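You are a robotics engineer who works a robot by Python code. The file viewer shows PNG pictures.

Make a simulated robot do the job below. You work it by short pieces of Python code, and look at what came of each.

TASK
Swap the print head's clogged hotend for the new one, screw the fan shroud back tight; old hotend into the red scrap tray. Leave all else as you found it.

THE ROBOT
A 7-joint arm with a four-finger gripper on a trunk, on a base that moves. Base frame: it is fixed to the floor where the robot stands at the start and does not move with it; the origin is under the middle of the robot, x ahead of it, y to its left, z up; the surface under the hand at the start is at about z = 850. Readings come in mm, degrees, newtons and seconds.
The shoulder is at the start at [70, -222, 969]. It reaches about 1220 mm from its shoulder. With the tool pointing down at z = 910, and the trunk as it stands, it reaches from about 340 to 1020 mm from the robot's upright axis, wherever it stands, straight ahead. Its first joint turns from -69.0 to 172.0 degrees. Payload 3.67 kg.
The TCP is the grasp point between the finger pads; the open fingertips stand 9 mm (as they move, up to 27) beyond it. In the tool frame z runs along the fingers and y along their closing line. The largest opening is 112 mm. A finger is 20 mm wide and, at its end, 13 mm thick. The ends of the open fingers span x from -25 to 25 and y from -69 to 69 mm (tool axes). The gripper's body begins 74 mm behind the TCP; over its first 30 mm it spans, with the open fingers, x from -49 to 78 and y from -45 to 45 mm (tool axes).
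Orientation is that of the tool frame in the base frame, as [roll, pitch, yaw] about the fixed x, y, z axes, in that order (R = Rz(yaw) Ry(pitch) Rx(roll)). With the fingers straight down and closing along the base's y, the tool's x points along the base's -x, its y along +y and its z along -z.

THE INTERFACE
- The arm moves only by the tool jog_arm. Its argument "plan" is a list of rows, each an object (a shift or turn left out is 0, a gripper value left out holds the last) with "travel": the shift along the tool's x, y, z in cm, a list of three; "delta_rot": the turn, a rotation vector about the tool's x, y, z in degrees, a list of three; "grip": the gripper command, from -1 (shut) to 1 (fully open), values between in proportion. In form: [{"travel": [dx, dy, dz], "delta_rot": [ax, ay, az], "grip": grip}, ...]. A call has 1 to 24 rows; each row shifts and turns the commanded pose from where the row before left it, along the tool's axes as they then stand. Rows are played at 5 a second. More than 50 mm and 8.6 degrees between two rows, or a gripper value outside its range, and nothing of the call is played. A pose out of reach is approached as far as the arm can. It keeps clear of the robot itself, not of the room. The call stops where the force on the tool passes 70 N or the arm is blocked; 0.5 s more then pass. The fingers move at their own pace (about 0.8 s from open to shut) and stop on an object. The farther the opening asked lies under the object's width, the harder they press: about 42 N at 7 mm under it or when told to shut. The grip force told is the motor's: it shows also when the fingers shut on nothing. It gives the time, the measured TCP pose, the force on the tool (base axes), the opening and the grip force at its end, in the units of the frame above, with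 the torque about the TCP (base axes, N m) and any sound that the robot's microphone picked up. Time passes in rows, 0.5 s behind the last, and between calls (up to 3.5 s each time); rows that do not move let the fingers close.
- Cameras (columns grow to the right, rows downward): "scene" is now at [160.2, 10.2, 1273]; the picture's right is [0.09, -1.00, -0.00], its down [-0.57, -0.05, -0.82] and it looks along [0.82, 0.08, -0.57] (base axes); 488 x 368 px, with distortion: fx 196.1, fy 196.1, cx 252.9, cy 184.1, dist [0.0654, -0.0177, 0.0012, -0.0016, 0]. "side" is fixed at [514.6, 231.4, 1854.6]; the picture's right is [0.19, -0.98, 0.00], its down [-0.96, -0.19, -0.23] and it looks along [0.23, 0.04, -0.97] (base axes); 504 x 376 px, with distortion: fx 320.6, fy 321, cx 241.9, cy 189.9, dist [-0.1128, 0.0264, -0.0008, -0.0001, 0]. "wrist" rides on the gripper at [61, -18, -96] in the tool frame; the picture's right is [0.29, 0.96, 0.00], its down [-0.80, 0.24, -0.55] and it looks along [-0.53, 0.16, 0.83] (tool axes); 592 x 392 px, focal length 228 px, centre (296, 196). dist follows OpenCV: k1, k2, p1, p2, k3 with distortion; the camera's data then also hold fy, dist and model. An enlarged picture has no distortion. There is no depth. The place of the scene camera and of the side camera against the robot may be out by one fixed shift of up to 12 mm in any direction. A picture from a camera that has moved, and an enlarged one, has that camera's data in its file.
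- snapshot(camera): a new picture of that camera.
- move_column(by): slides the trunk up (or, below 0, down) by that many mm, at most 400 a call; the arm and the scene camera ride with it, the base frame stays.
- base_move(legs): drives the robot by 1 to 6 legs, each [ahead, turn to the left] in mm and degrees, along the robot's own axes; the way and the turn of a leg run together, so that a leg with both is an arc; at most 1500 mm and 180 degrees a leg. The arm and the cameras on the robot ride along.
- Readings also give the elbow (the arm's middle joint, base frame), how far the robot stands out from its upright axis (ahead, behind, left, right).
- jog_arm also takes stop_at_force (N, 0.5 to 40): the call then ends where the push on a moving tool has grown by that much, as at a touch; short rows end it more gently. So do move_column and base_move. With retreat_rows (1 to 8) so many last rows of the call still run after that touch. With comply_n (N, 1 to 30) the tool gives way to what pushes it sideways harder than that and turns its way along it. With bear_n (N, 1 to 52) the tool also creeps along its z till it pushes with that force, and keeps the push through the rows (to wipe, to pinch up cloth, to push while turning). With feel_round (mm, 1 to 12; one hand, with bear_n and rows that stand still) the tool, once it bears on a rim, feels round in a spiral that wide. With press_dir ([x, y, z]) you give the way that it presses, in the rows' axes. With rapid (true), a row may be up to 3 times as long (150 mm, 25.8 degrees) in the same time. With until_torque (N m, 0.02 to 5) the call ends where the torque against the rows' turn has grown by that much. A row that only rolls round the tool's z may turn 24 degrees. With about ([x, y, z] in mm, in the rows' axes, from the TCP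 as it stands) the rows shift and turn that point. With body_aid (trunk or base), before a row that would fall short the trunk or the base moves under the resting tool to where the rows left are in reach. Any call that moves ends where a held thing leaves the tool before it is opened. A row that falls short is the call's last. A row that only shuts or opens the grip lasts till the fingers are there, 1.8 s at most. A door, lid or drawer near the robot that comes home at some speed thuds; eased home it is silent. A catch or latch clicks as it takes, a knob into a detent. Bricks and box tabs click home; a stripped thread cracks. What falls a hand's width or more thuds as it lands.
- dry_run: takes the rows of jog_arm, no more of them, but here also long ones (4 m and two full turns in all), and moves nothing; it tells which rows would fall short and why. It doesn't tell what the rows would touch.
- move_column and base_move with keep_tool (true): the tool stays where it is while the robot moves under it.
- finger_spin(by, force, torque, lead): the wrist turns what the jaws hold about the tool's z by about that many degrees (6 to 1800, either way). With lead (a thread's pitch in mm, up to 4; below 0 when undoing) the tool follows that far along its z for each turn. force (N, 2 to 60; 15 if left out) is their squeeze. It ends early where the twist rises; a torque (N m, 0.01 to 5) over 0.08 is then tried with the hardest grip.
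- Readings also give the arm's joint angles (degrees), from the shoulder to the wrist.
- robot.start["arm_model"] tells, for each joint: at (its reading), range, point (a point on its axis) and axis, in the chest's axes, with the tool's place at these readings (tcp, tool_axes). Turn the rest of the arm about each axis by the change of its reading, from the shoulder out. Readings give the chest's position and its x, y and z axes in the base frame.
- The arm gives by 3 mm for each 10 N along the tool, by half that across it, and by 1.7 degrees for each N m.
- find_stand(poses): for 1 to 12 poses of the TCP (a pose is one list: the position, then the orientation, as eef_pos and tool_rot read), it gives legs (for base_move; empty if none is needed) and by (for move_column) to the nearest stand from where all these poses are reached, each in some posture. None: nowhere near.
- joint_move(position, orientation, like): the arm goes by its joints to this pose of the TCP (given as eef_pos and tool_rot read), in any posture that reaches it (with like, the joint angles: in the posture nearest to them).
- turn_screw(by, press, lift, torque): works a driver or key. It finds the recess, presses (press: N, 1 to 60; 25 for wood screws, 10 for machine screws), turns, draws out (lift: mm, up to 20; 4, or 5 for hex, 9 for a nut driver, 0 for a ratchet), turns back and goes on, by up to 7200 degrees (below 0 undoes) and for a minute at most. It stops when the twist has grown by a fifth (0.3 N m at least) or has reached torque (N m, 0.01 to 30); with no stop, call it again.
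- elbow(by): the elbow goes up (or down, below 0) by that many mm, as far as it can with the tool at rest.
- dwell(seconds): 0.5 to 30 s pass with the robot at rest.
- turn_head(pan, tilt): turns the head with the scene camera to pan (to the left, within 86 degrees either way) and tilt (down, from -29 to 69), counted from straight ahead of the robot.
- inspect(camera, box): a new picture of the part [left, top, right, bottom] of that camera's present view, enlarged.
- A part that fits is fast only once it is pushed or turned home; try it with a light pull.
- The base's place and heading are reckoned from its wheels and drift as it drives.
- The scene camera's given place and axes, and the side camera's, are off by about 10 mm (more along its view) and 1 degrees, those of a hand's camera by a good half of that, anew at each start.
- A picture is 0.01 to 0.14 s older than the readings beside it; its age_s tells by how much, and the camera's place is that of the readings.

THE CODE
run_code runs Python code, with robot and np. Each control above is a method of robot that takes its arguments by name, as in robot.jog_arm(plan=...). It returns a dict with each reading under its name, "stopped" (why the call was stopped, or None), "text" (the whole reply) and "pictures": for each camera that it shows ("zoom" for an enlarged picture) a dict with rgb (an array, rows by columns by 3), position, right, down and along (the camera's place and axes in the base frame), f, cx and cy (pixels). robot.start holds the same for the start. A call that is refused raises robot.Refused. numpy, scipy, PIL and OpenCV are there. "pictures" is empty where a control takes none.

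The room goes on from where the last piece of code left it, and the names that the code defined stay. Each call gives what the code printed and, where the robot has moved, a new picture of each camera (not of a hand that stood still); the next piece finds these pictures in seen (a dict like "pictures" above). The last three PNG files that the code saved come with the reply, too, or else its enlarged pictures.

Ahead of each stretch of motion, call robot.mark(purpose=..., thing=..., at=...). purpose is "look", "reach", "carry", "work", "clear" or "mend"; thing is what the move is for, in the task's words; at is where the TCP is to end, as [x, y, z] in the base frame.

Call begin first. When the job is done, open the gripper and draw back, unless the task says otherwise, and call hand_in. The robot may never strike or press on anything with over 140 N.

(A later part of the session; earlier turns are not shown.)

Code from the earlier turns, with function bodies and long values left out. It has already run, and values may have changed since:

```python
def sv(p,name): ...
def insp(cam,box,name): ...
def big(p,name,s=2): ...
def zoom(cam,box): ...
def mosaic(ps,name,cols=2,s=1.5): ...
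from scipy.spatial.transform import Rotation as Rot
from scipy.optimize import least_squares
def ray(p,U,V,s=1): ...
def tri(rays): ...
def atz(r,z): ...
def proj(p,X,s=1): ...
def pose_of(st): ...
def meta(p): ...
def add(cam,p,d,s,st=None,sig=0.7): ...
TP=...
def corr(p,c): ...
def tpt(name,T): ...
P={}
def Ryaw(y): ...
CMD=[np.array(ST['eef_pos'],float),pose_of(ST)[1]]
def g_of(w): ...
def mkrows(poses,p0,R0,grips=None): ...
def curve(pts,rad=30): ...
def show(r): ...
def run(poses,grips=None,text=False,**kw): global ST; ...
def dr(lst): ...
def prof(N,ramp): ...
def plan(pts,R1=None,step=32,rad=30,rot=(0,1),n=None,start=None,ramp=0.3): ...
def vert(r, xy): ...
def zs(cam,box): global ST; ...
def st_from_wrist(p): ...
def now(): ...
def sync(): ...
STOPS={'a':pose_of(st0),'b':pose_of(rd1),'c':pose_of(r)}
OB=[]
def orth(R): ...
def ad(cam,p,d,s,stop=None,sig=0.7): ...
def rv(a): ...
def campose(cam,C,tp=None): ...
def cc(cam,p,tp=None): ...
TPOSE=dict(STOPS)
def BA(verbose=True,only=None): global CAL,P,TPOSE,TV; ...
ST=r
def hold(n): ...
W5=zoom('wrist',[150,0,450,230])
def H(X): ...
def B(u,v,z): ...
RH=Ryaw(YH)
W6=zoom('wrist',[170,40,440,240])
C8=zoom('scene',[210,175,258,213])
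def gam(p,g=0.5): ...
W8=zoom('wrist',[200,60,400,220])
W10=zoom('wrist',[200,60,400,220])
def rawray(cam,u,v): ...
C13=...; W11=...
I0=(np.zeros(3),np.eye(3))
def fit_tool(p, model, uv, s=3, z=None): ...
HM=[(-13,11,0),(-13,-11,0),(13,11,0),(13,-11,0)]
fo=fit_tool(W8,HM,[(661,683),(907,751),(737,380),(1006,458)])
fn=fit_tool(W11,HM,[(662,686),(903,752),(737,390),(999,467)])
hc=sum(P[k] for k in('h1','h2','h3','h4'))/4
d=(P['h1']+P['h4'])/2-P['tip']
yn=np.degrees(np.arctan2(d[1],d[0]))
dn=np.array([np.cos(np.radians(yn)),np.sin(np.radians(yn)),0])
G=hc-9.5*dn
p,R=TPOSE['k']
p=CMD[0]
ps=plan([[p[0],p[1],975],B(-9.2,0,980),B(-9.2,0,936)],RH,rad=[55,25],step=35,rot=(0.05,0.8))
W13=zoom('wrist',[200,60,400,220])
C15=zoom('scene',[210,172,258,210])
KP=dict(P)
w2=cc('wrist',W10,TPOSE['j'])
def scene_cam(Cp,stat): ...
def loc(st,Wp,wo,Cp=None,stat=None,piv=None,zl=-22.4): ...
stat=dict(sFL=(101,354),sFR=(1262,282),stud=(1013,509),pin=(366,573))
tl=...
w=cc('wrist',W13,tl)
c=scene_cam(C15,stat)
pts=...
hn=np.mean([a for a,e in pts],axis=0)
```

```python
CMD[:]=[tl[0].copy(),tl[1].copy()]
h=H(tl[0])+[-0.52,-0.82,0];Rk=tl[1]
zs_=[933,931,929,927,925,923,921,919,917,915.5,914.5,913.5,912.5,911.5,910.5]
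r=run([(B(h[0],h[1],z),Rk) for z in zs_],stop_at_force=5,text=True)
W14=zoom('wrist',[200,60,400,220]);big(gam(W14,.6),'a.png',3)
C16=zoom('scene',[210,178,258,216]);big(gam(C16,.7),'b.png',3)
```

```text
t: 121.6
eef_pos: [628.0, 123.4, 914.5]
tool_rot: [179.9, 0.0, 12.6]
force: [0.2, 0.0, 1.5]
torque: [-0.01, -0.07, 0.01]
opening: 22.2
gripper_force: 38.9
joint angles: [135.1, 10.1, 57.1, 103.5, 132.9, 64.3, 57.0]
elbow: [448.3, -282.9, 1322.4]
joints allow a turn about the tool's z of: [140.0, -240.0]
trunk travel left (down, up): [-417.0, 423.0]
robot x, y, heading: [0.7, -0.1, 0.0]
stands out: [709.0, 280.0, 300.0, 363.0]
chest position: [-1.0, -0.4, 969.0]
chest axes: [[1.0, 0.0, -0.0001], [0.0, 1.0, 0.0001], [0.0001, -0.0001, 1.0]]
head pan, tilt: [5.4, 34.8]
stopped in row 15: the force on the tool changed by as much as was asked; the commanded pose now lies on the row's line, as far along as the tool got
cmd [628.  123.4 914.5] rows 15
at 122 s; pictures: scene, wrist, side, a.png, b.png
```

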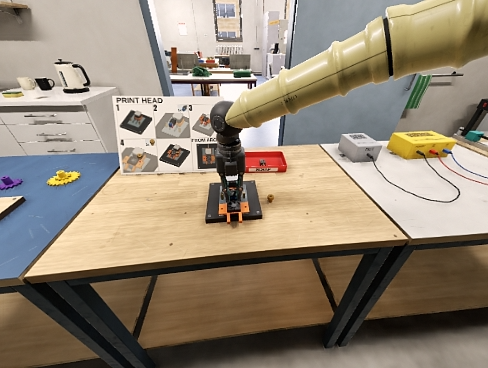

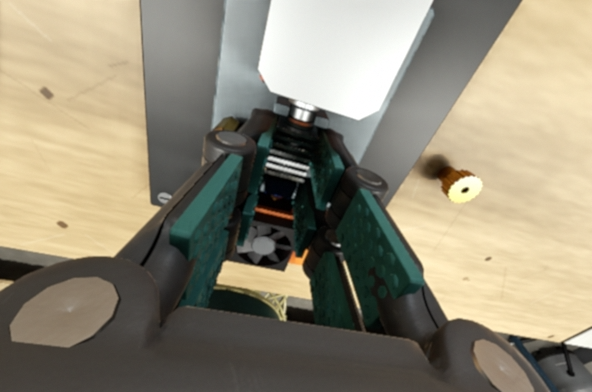

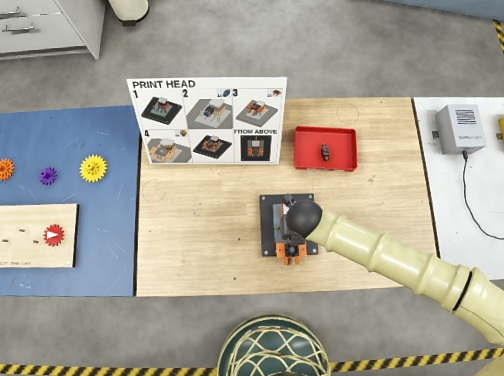

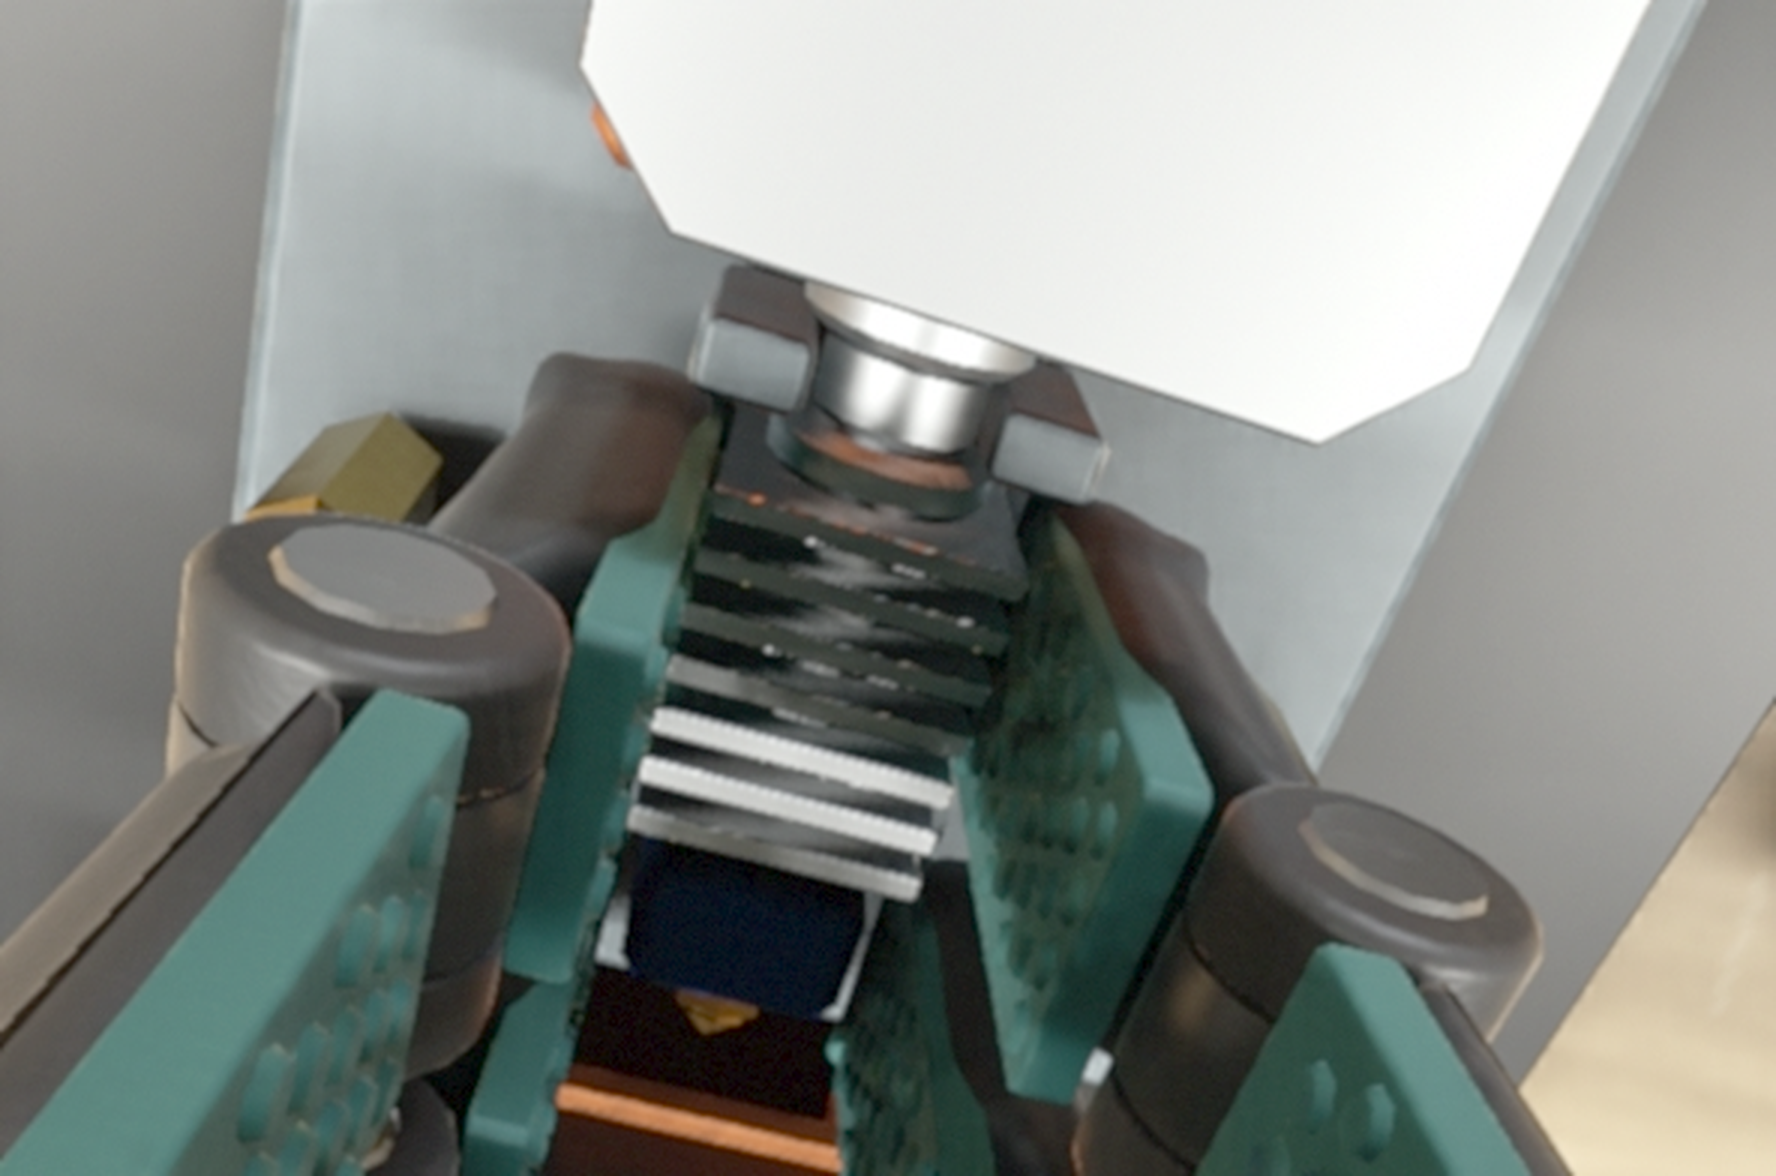

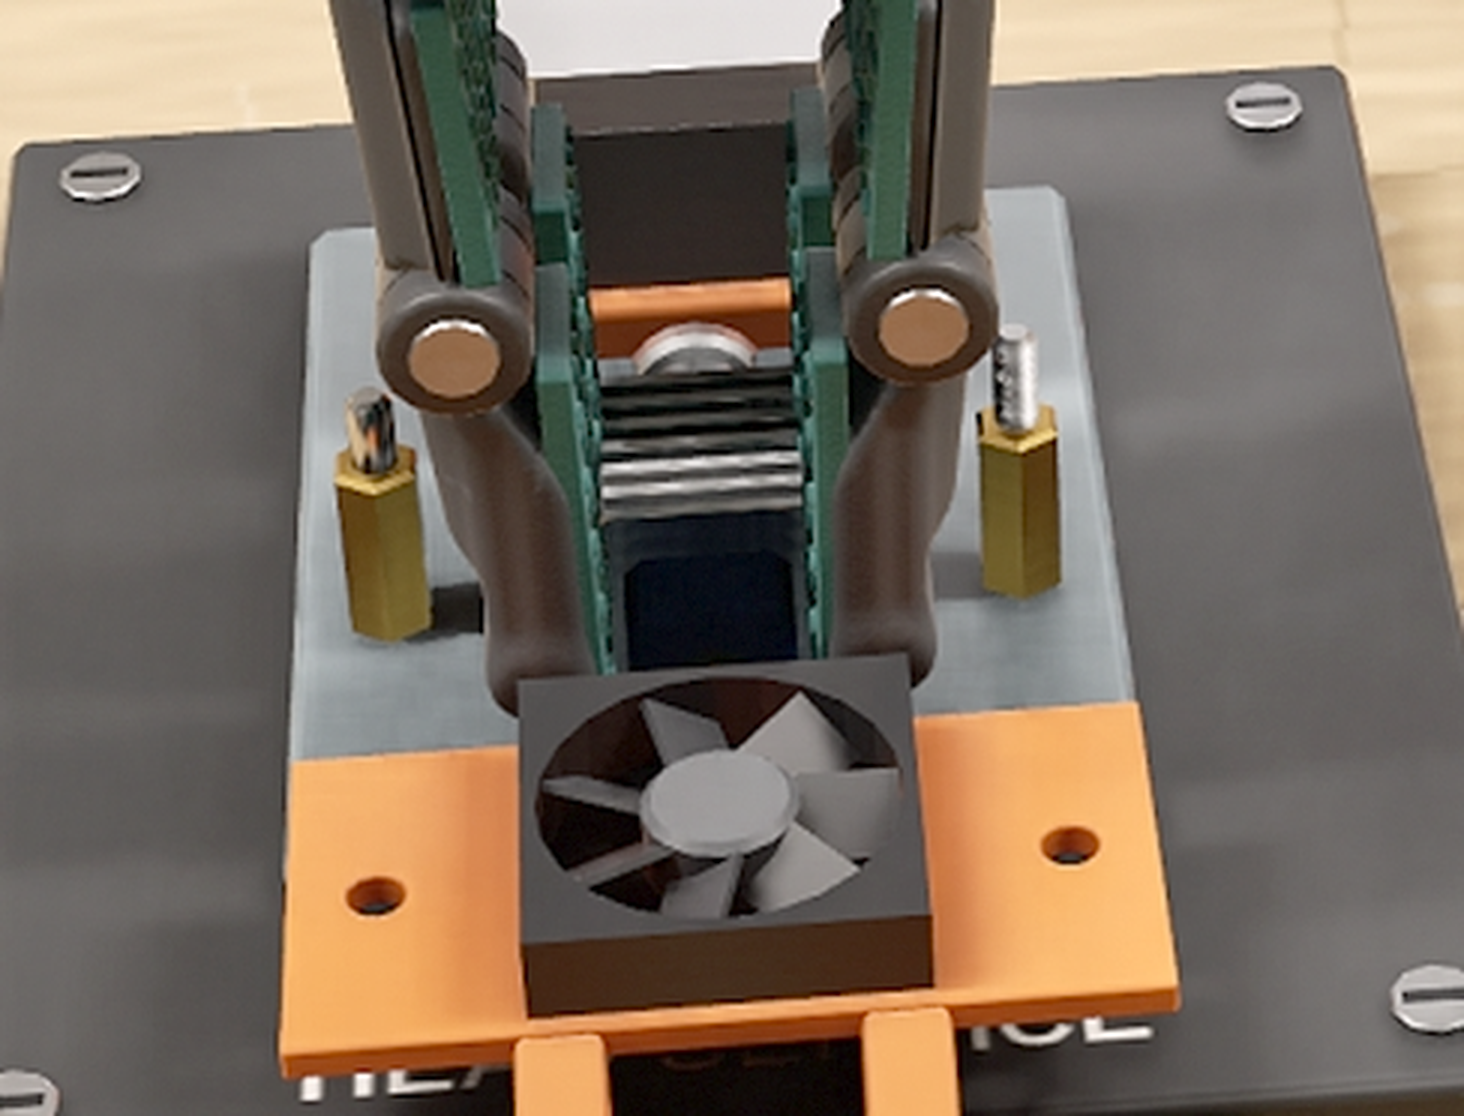

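```python
c=scene_cam(C16,dict(sFL=(100,174),sFR=(1264,104),stud=(1014,331),pin=(366,395)))
hL=atz(ray(c,375,895,3),891.2);hR=atz(ray(c,1070,845,3),891.2);print(H(hL),H(hR),H(atz(ray(c,716,801,3),901.0)),H(TPOSE['f'][0]),H(TPOSE['g'][0]))
sc=H((hL+hR)/2)
robot.mark(purpose='clear',thing='new hotend',at=[float(a) for a in CMD[0]])
run(hold(2),[g_of(25),g_of(30)])
robot.mark(purpose='reach',thing='fan shroud',at=[float(a) for a in B(sc[0],sc[1],919)])
h=H(CMD[0])
ps=plan([B(h[0],h[1],948),B(sc[0],sc[1],948),B(sc[0],sc[1],933)],RH,rad=[12,8],step=16)
N=len(ps);r=run(ps,[None]*3+[g_of(49)]*(N-3))
W15=zoom('wrist',[150,0,450,230]);big(gam(W15,.7),'a.png',3)
C17=zoom('scene',[200,178,268,230]);big(gam(C17,.8),'b.png',3)
```

```text
[-63.49  34.35 891.2 ] [-63.66 -35.94 891.2 ] [-64.22  -0.46 901.  ] [  0.81  -0.77 929.58] [-63.04  -0.6  919.23]
{'stopped': None, 't': 122.5, 'eef_pos': [628.3, 123.1, 914.0], 'tool_rot': [-180.0, 0.0, 12.8], 'force': [-0.1, -1.0, -0.2], 'torque': [-0.01, 0.0, 0.01], 'opening': 29.8, 'gripper_force': 0.2, 'joint angles': [135.1, 10.1, 57.1, 103.5, 132.9, 64.3, 56.9], 'chest position': [-0.9, -0.4, 969.0]}
cmd [628.  123.4 914.5] rows 2
{'stopped': None, 't': 124.6, 'eef_pos': [574.8, 112.0, 933.0], 'tool_rot': [179.9, 0.0, 12.7], 'force': [-0.4, -1.0, 0.3], 'torque': [-0.02, -0.01, 0.03], 'opening': 48.3, 'gripper_force': 0.0, 'joint angles': [139.0, 12.4, 58.8, 110.2, 133.9, 63.7, 60.5], 'chest position': [-1.0, -0.5, 969.0]}
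cmd [575.03 111.58 933.  ] rows 8
at 125 s; pictures: scene, wrist, side, a.png, b.png
```

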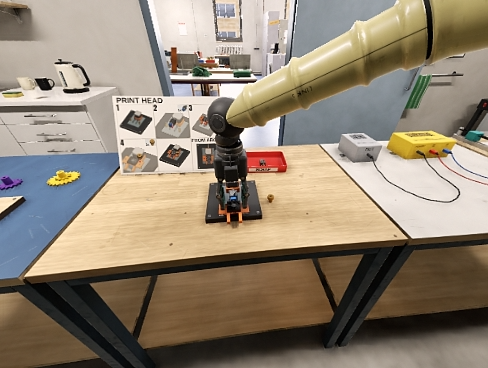

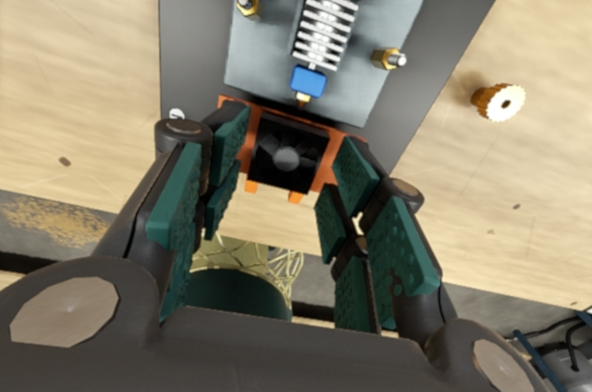

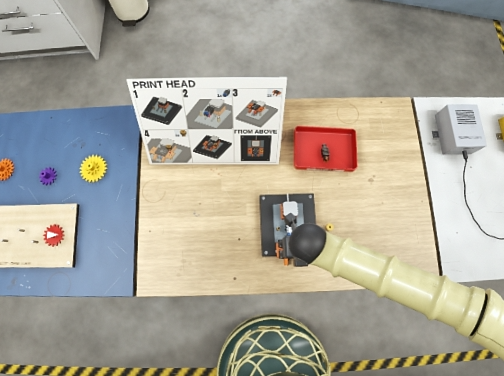

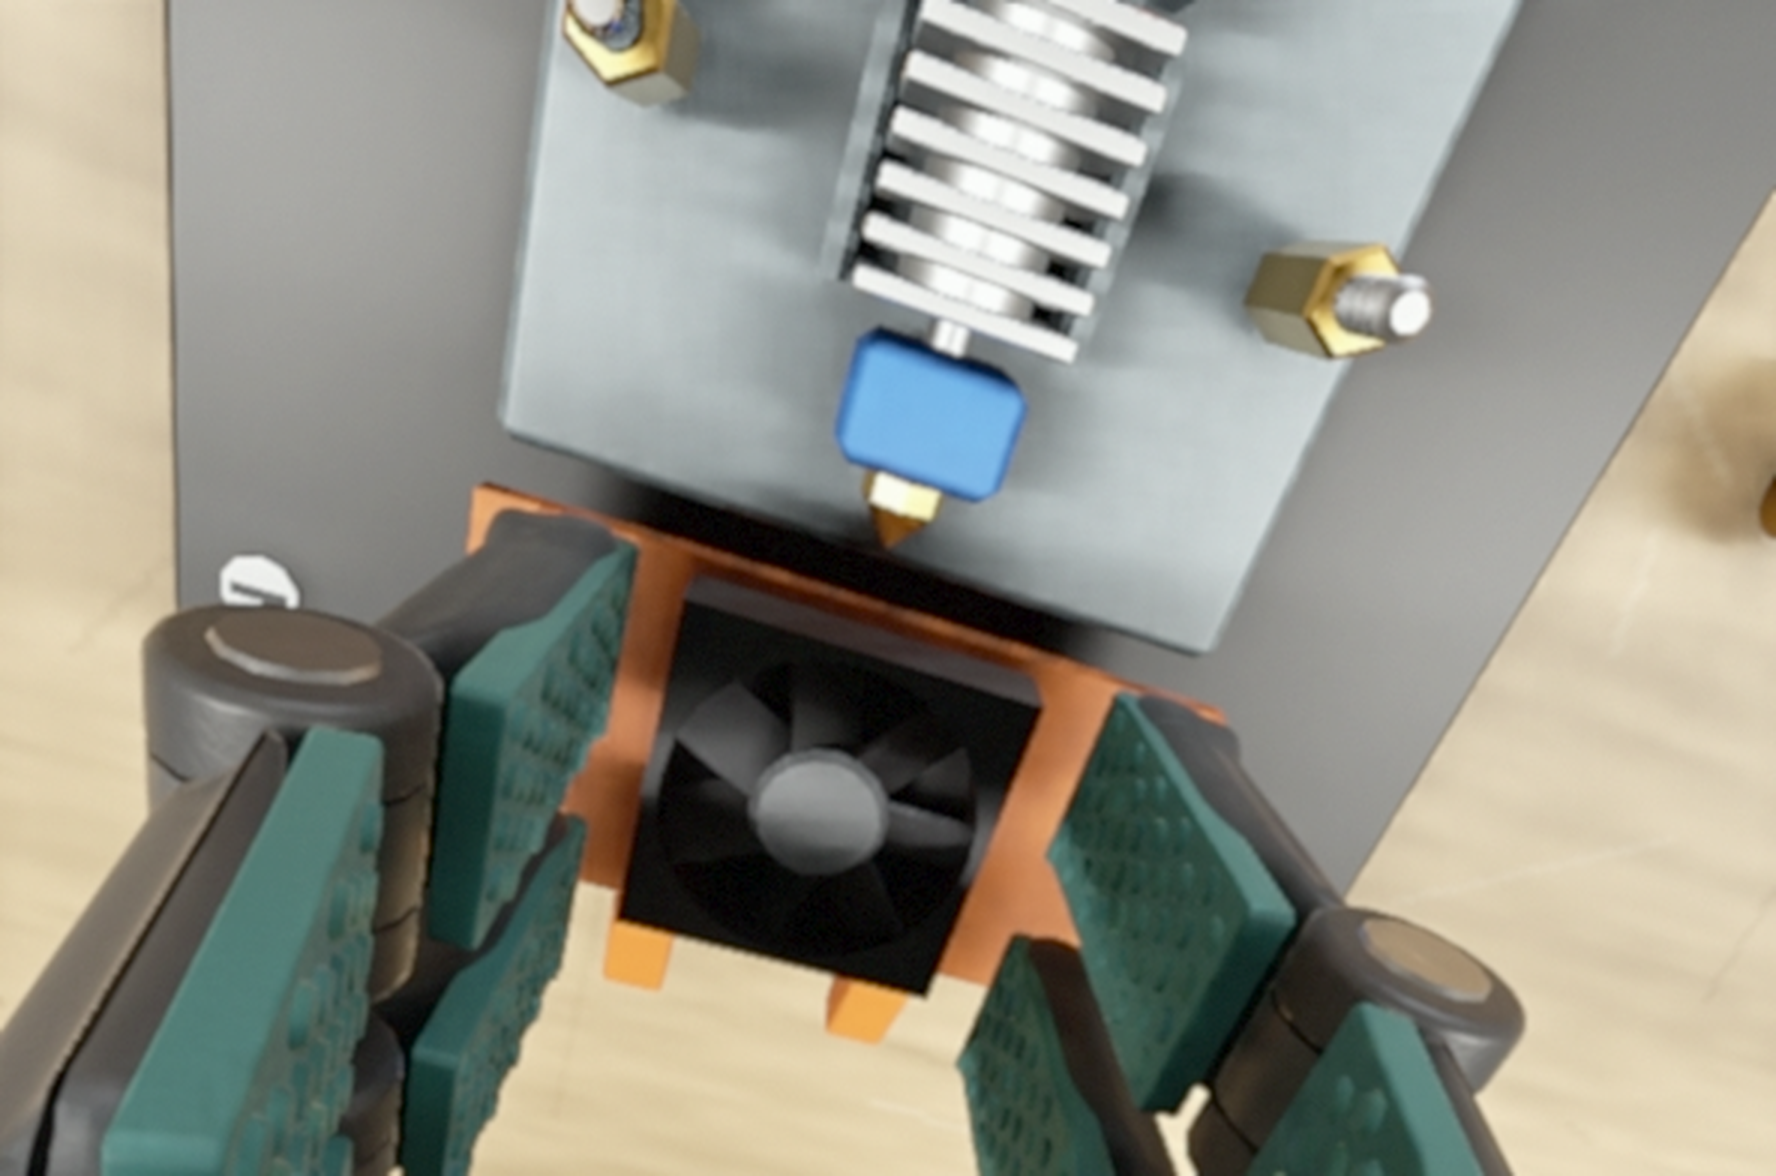

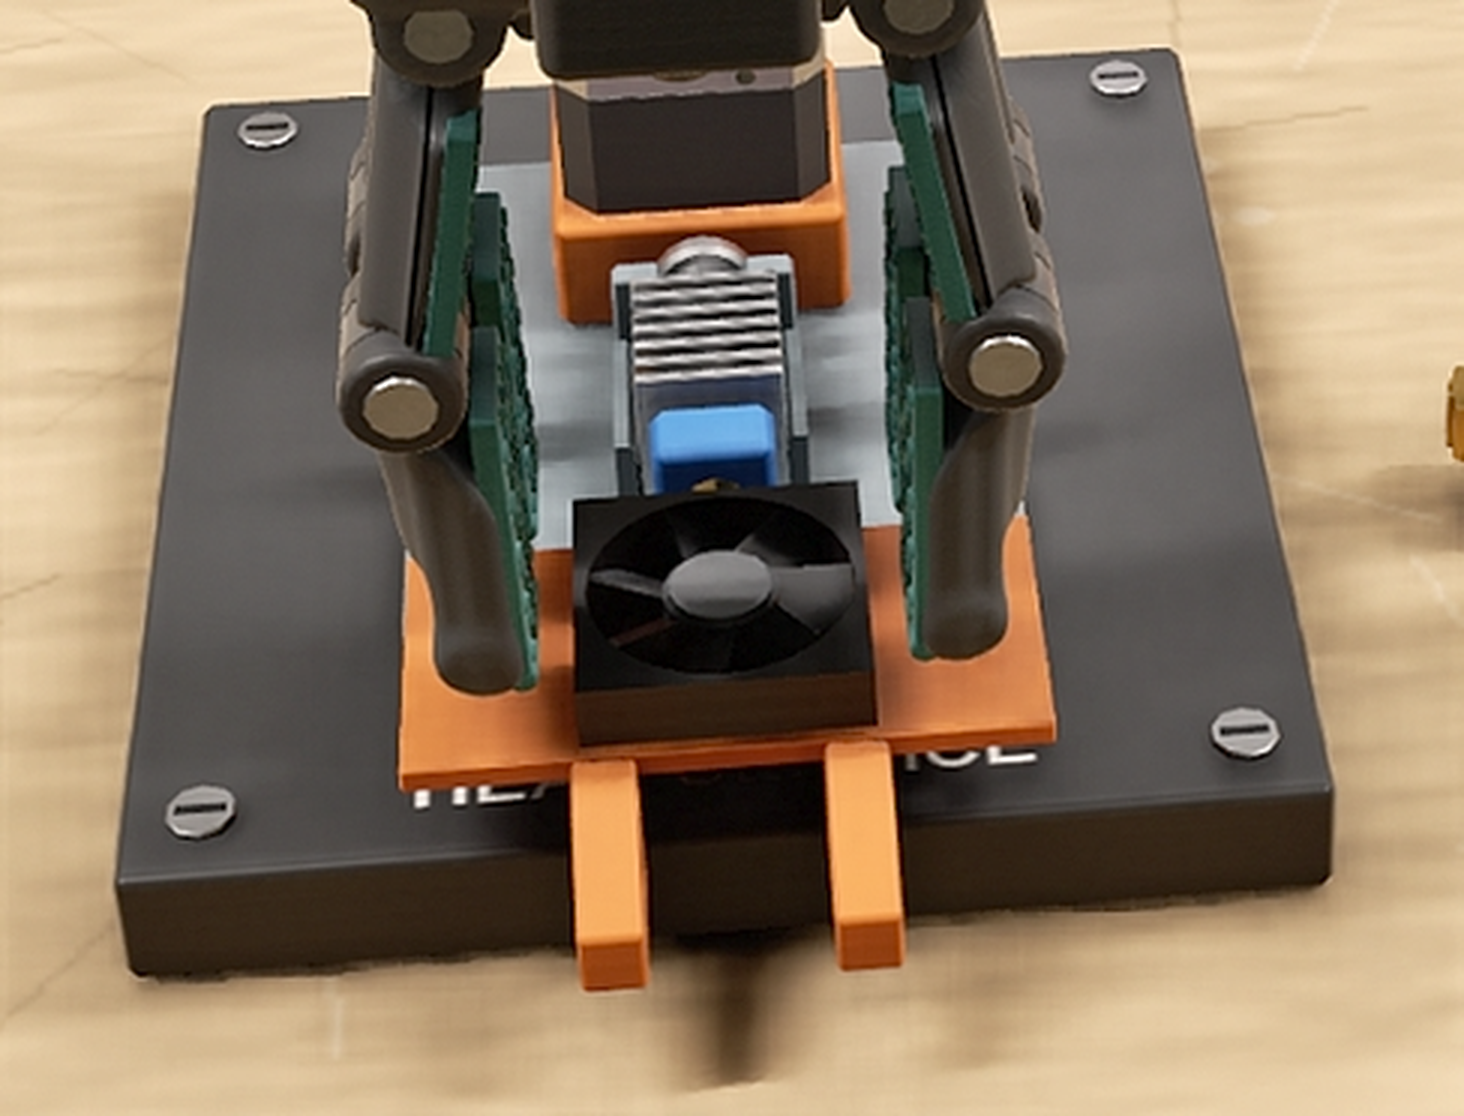

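```python
FM=[(20,20,0),(20,-20,0),(-20,20,0),(-20,-20,0)]
print(fit_tool(W15,FM,[(686,599),(1039,708),(618,918),(926,997)]), fit_tool(W5,FM,[(708,580),(1046,683),(642,889),(937,965)]),TPOSE['e'][1].T@(P['hub']-TPOSE['e'][0]))
p=CMD[0].copy()
r=run(plan([p+[0,0,-13.8]],RH,step=6))
r=run(hold(3),[g_of(43),g_of(38),g_of(34)])
W16=zoom('wrist',[170,40,440,240])
if abs(r['opening']-40)<1.5:
    robot.mark(purpose='carry',thing='fan shroud',at=[float(a) for a in B(0,-0.2,929.5)])
    h=H(CMD[0])
    r=run(plan([B(h[0],h[1],958),B(0,-0.3,958),B(0,-0.3,945)],RH,rad=[14,10],step=16))
W17=zoom('wrist',[170,40,440,240]);big(gam(W17,.7),'a.png',3)
C18=zoom('scene',[210,175,258,213]);big(gam(C18,.8),'b.png',3)
```

```text
(array([-1.18, -0.01, 33.86,  0.02]), 0.8305469495784462) (array([-0.45,  1.58, 41.13, -0.31]), 0.6296861053418302) [ 0.02  1.38 40.44]
{'stopped': None, 't': 125.8, 'eef_pos': [575.2, 111.3, 918.8], 'tool_rot': [179.9, 0.0, 12.7], 'force': [-0.9, 0.0, 0.4], 'torque': [-0.02, 0.0, 0.0], 'opening': 48.3, 'gripper_force': 0.0, 'joint angles': [138.3, 12.1, 58.1, 110.8, 133.1, 62.4, 61.0], 'chest position': [-1.0, -0.4, 969.0]}
cmd [575.03 111.58 919.2 ] rows 4
{'stopped': None, 't': 126.7, 'eef_pos': [575.4, 111.5, 919.2], 'tool_rot': [179.9, 0.0, 12.7], 'force': [0.5, 0.5, 0.6], 'torque': [-0.02, 0.0, 0.01], 'opening': 39.8, 'gripper_force': 31.7, 'joint angles': [138.3, 12.1, 58.2, 110.7, 133.1, 62.5, 61.0], 'chest position': [-1.0, -0.5, 969.0]}
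cmd [575.03 111.58 919.2 ] rows 3
{'stopped': None, 't': 128.9, 'eef_pos': [637.8, 126.2, 943.4], 'tool_rot': [179.9, 0.0, 12.7], 'force': [0.2, -0.1, -0.6], 'torque': [0.0, 0.04, -0.01], 'opening': 39.8, 'gripper_force': 25.7, 'joint angles': [135.5, 10.5, 58.7, 100.9, 134.0, 67.7, 55.6], 'chest position': [-0.8, -0.4, 969.0]}
cmd [636.95 125.99 945.  ] rows 9
at 129 s; pictures: scene, wrist, side, a.png, b.png
```

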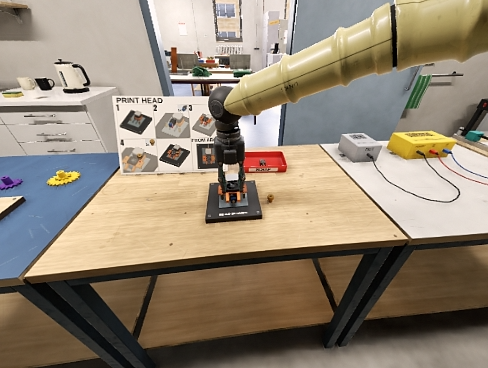

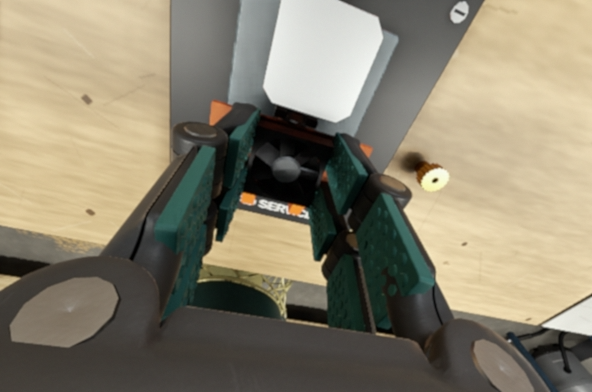

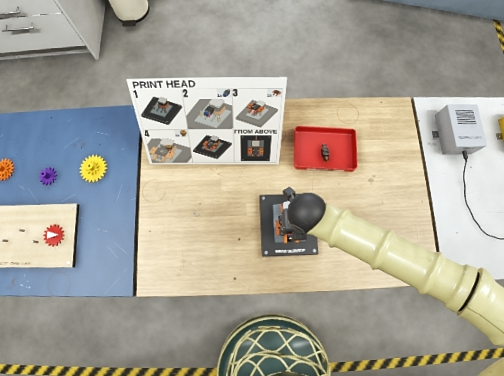

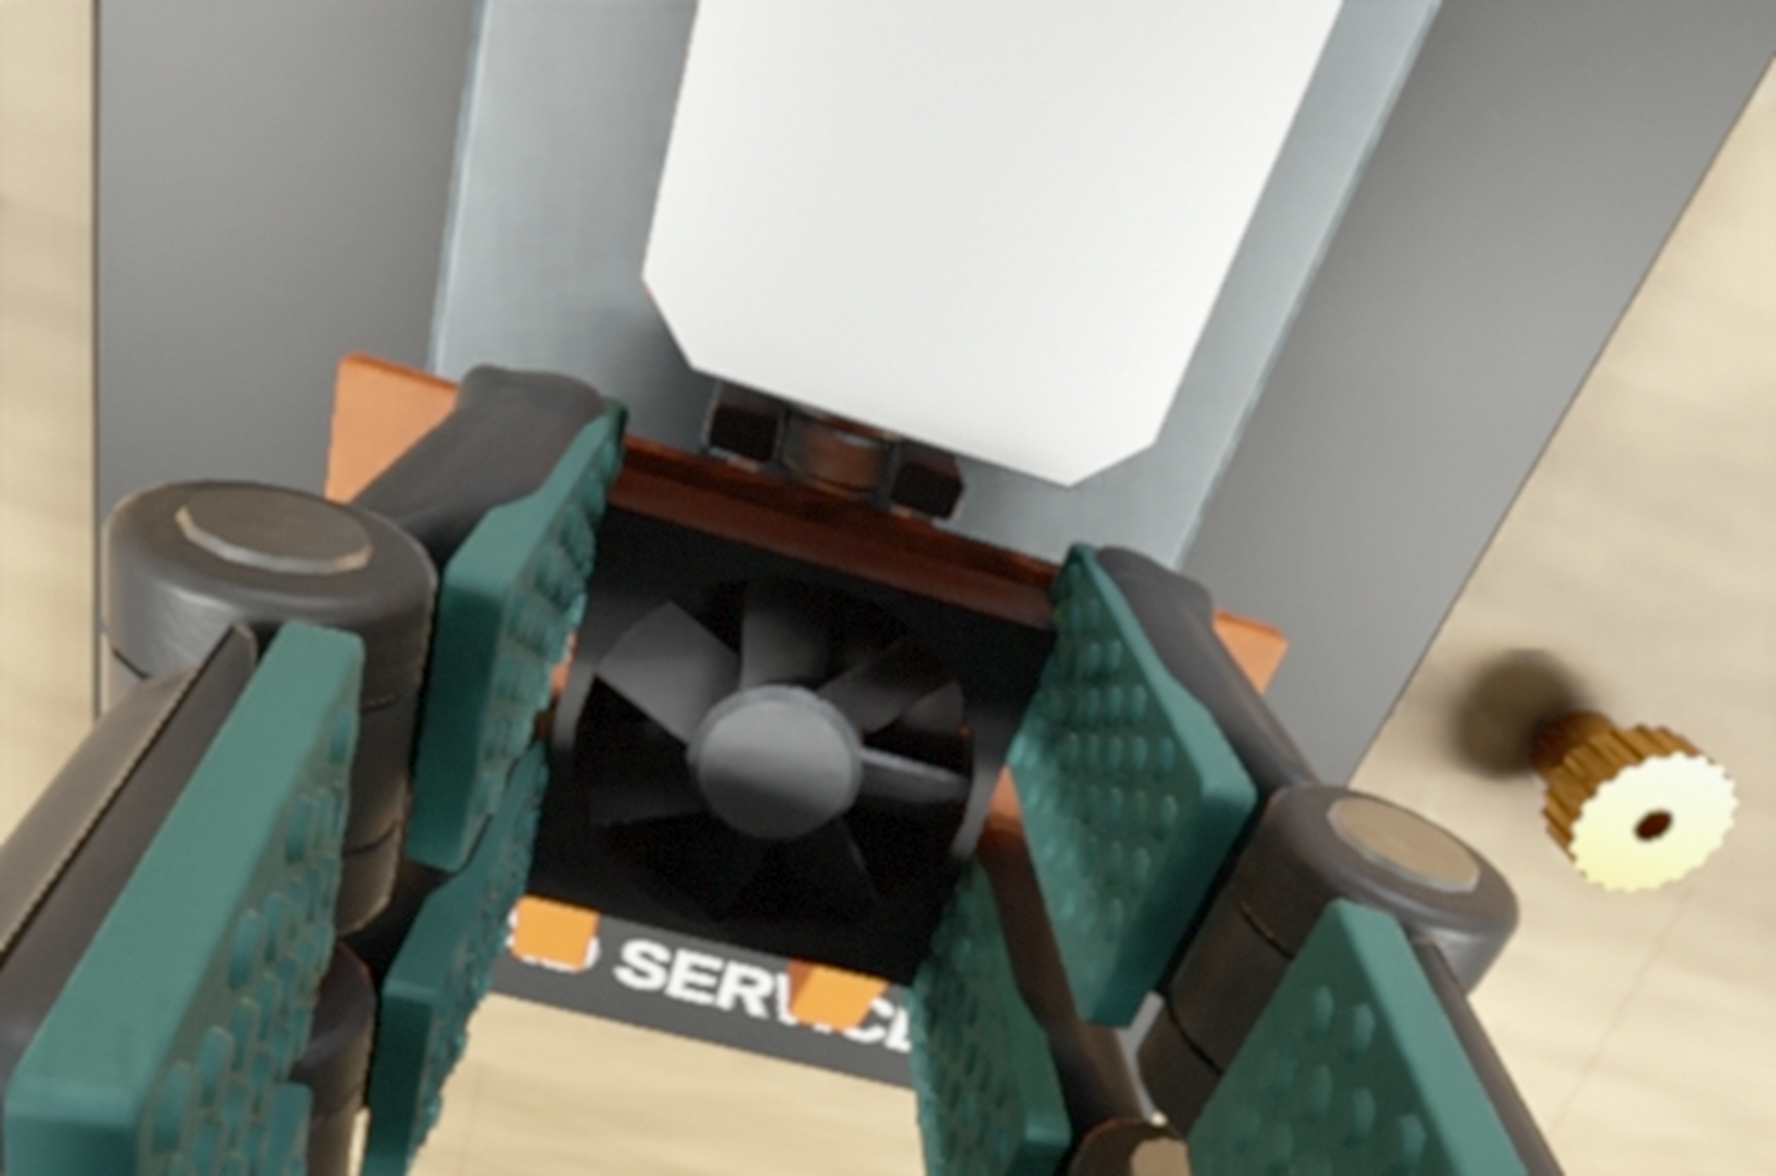

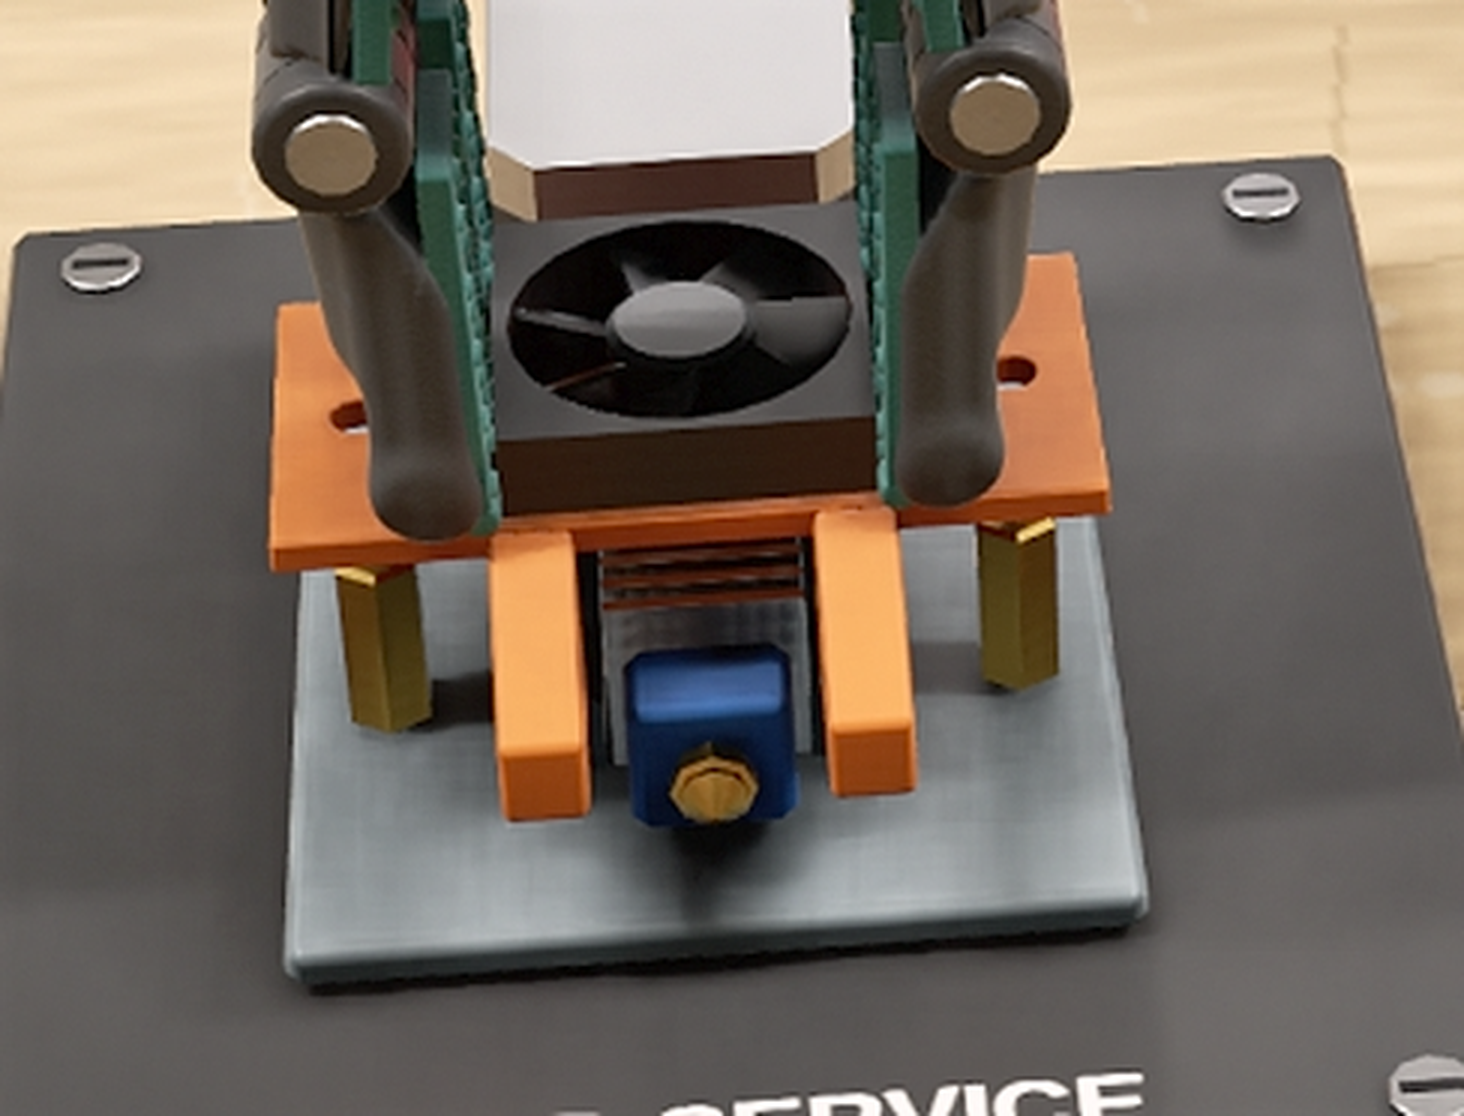

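```python
stat=dict(sFL=(101,265),sFR=(1261,194),m1=(534,170),m2=(815,152))
tl=loc(ST,W17,dict(m1=(693,368),m2=(1071,485),m3=(1156,441),m6=(642,276),nutT=(1653,826)),C18,stat,[(332,155),(994,113)])
def shroud_c(w,c,A):
    pts=[tri([ray(w,*a,3),ray(c,*b,3)]) for a,b in A]
    for a,e in pts: print(H(a),np.round(e,2))
    return np.array([H(a) for a,e in pts])
n_=shroud_c(cc('wrist',W17,tl),scene_cam(C18,stat),[((777,768),(680,319)),((339,361),(279,306)),((1288,643),(1072,254))])
o_=shroud_c(cc('wrist',W6,TPOSE['f']),scene_cam(C8,dict(sFL=(102,269),sFR=(1262,199),m1=(536,175),m2=(816,157))),[((775,776),(692,433)),((337,367),(300,419)),((1285,649),(1081,367))])
print('diff',(n_-o_).mean(0))
cen=np.array([(n_[0,0]+n_[1,0]+n_[2,0]-44)/3,n_[:,1].mean()]);print('centre',cen)
dl=np.array([-0.13,-0.21])-cen
if np.linalg.norm(dl)<2:
    CMD[:]=[tl[0].copy(),tl[1].copy()];h=H(tl[0]);Rk=tl[1]
    r=run([(B(h[0]+dl[0],h[1]+dl[1],z),Rk) for z in [h[2]-0.5,941.5,940,938,936,934,932,930.5,929.5,928.5,927.5,926.5,925.5]],stop_at_force=5,text=True)
    W18=zoom('wrist',[170,40,440,240]);big(gam(W18,.7),'a.png',2)
    C19=zoom('scene',[210,175,258,213]);big(gam(C19,.8),'b.png',3)
```

```text
loc [  0.77  -0.14 944.44] [179.97   0.05  12.71] res [ 0.28 -0.6  -1.23  0.24 -0.75  0.76  0.57 -0.31 -0.6  -0.41 -0.6   0.19 -0.57  0.9   0.59  0.66  0.14 -0.13  0.12  1.04  0.24]
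[  0.53  -0.17 925.91] [0.06 0.06]
[ 21.74  44.11 916.13] [0.06 0.06]
[ 22.35 -43.99 916.07] [0.12 0.12]
[  0.02  -0.64 911.71] [0.2 0.2]
[ 21.43  43.38 901.46] [0.11 0.11]
[ 21.65 -44.54 901.58] [0.13 0.13]
diff [ 0.51  0.58 14.45]
centre [ 0.21 -0.02]
t: 131.9
eef_pos: [637.1, 125.7, 930.2]
tool_rot: [179.9, 0.0, 12.7]
force: [-0.2, 0.5, 0.6]
torque: [0.01, -0.02, 0.0]
opening: 39.8
gripper_force: 25.5
joint angles: [134.9, 10.3, 58.2, 101.5, 133.2, 66.4, 56.1]
elbow: [450.1, -284.4, 1319.2]
joints allow a turn about the tool's z of: [140.0, -240.0]
trunk travel left (down, up): [-417.0, 423.0]
robot x, y, heading: [0.7, -0.1, 0.0]
stands out: [719.0, 280.0, 300.0, 364.0]
chest position: [-0.9, -0.4, 968.9]
chest axes: [[1.0, 0.0, -0.0001], [0.0, 1.0, 0.0002], [0.0001, -0.0002, 1.0]]
head pan, tilt: [5.4, 34.8]
stopped in row 13: the force on the tool changed by as much as was asked; the commanded pose now lies on the row's line, as far along as the tool got
cmd [637.1 125.7 930.2] rows 13
at 132 s; pictures: scene, wrist, side, a.png, b.png
```

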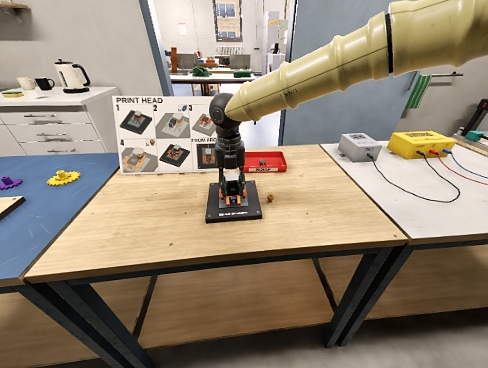

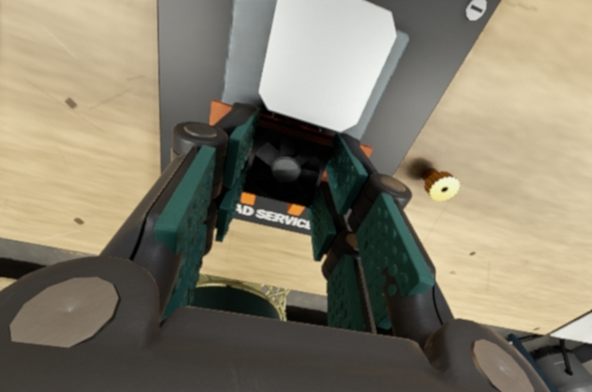

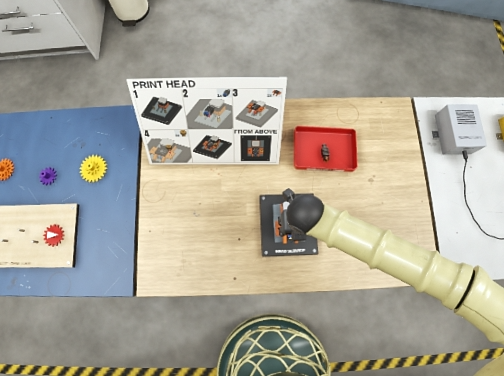

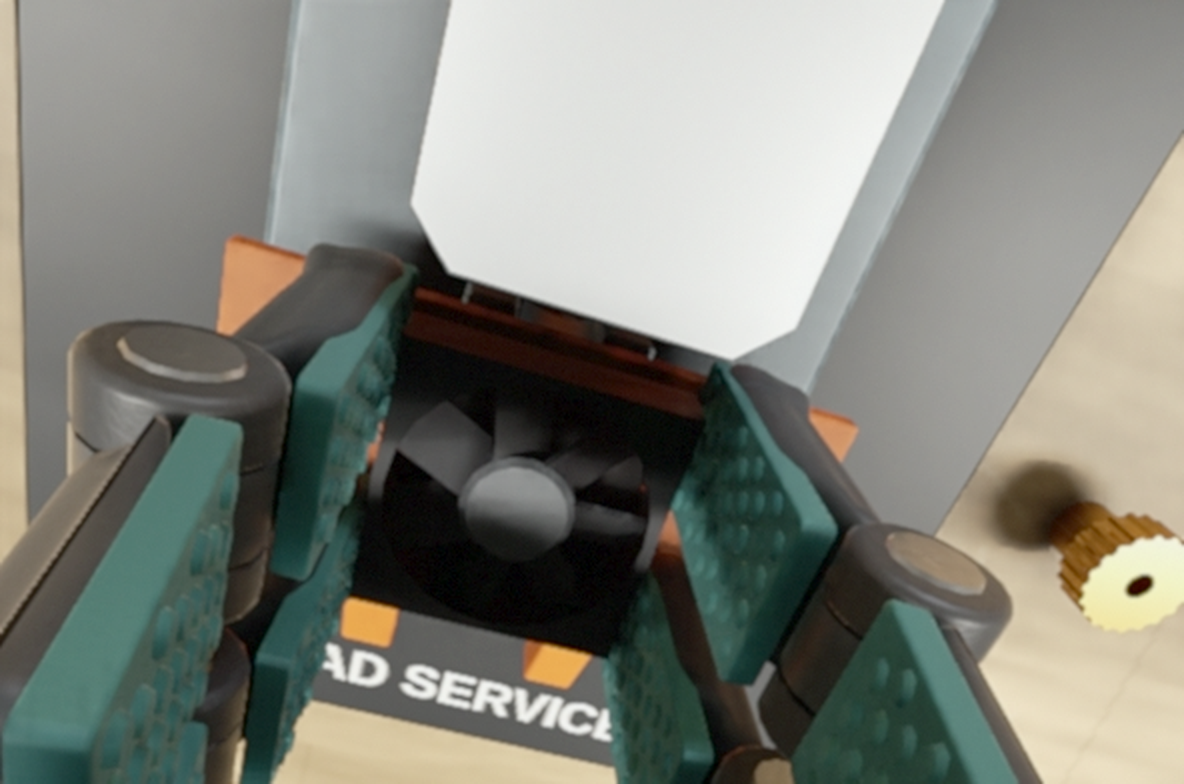

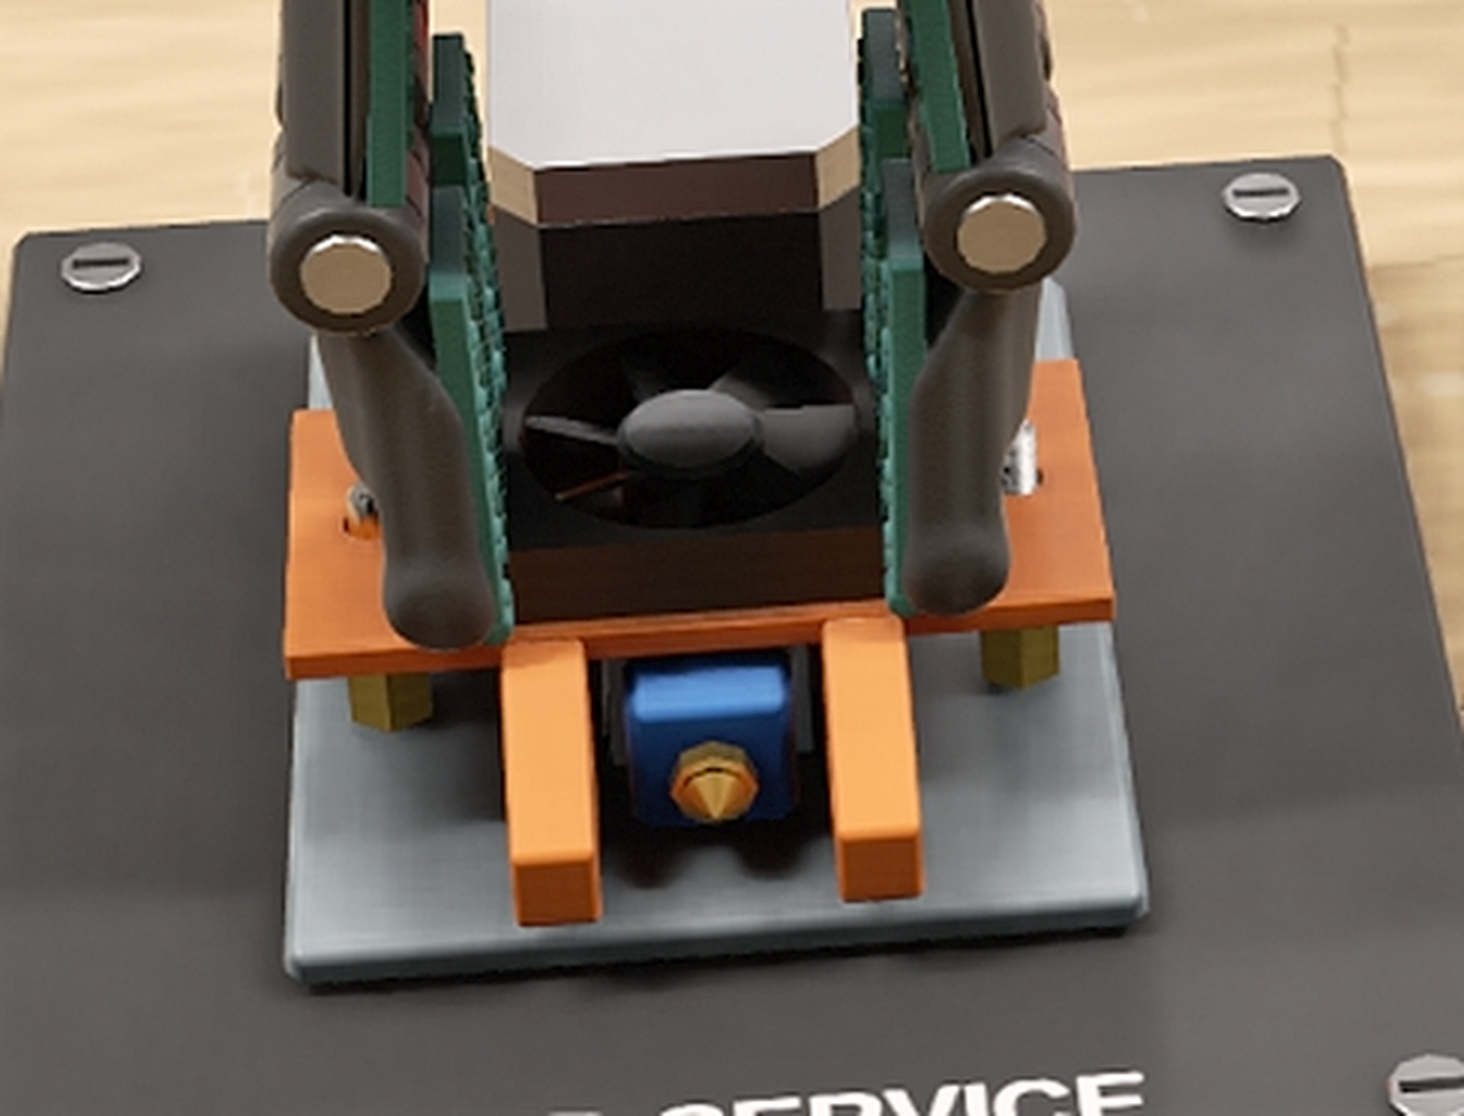

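```python
robot.mark(purpose='clear',thing='fan shroud',at=[float(a) for a in CMD[0]])
run(hold(2),[g_of(43),g_of(47)])
NT=KP['nutT'];print(NT)
robot.mark(purpose='reach',thing='thumb nut of the fan shroud',at=[float(NT[0]),float(NT[1]),890.5])
p=CMD[0]
ps=plan([[p[0],p[1],962],[NT[0],NT[1],958],[NT[0],NT[1],908]],RH,rad=[16,32],step=26)
N=len(ps);r=run(ps,[None]*5+[g_of(33)]*(N-5))
W19=zoom('wrist',[170,70,400,240]);big(W19,'a.png',3)
C20=zoom('scene',[245,175,295,215]);big(C20,'b.png',3)
```

```text
{'stopped': None, 't': 132.8, 'eef_pos': [637.4, 125.4, 929.8], 'tool_rot': [179.9, 0.0, 12.7], 'force': [0.1, 0.0, -0.4], 'torque': [-0.02, -0.01, 0.0], 'opening': 46.9, 'gripper_force': 0.0, 'joint angles': [134.9, 10.3, 58.2, 101.5, 133.2, 66.4, 56.1], 'chest position': [-0.9, -0.4, 969.0]}
cmd [637.1 125.7 930.2] rows 2
[665.15   3.96 873.74]
{'stopped': None, 't': 135.1, 'eef_pos': [664.7, 5.0, 908.5], 'tool_rot': [-180.0, 0.0, 12.7], 'force': [0.3, 0.2, -0.5], 'torque': [-0.02, -0.01, 0.0], 'opening': 32.7, 'gripper_force': 0.1, 'joint angles': [134.6, 21.4, 53.2, 106.9, 127.9, 66.3, 50.7], 'chest position': [-1.0, -0.4, 969.0]}
cmd [665.15   3.96 908.  ] rows 10
at 135 s; pictures: scene, wrist, side, a.png, b.png
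```

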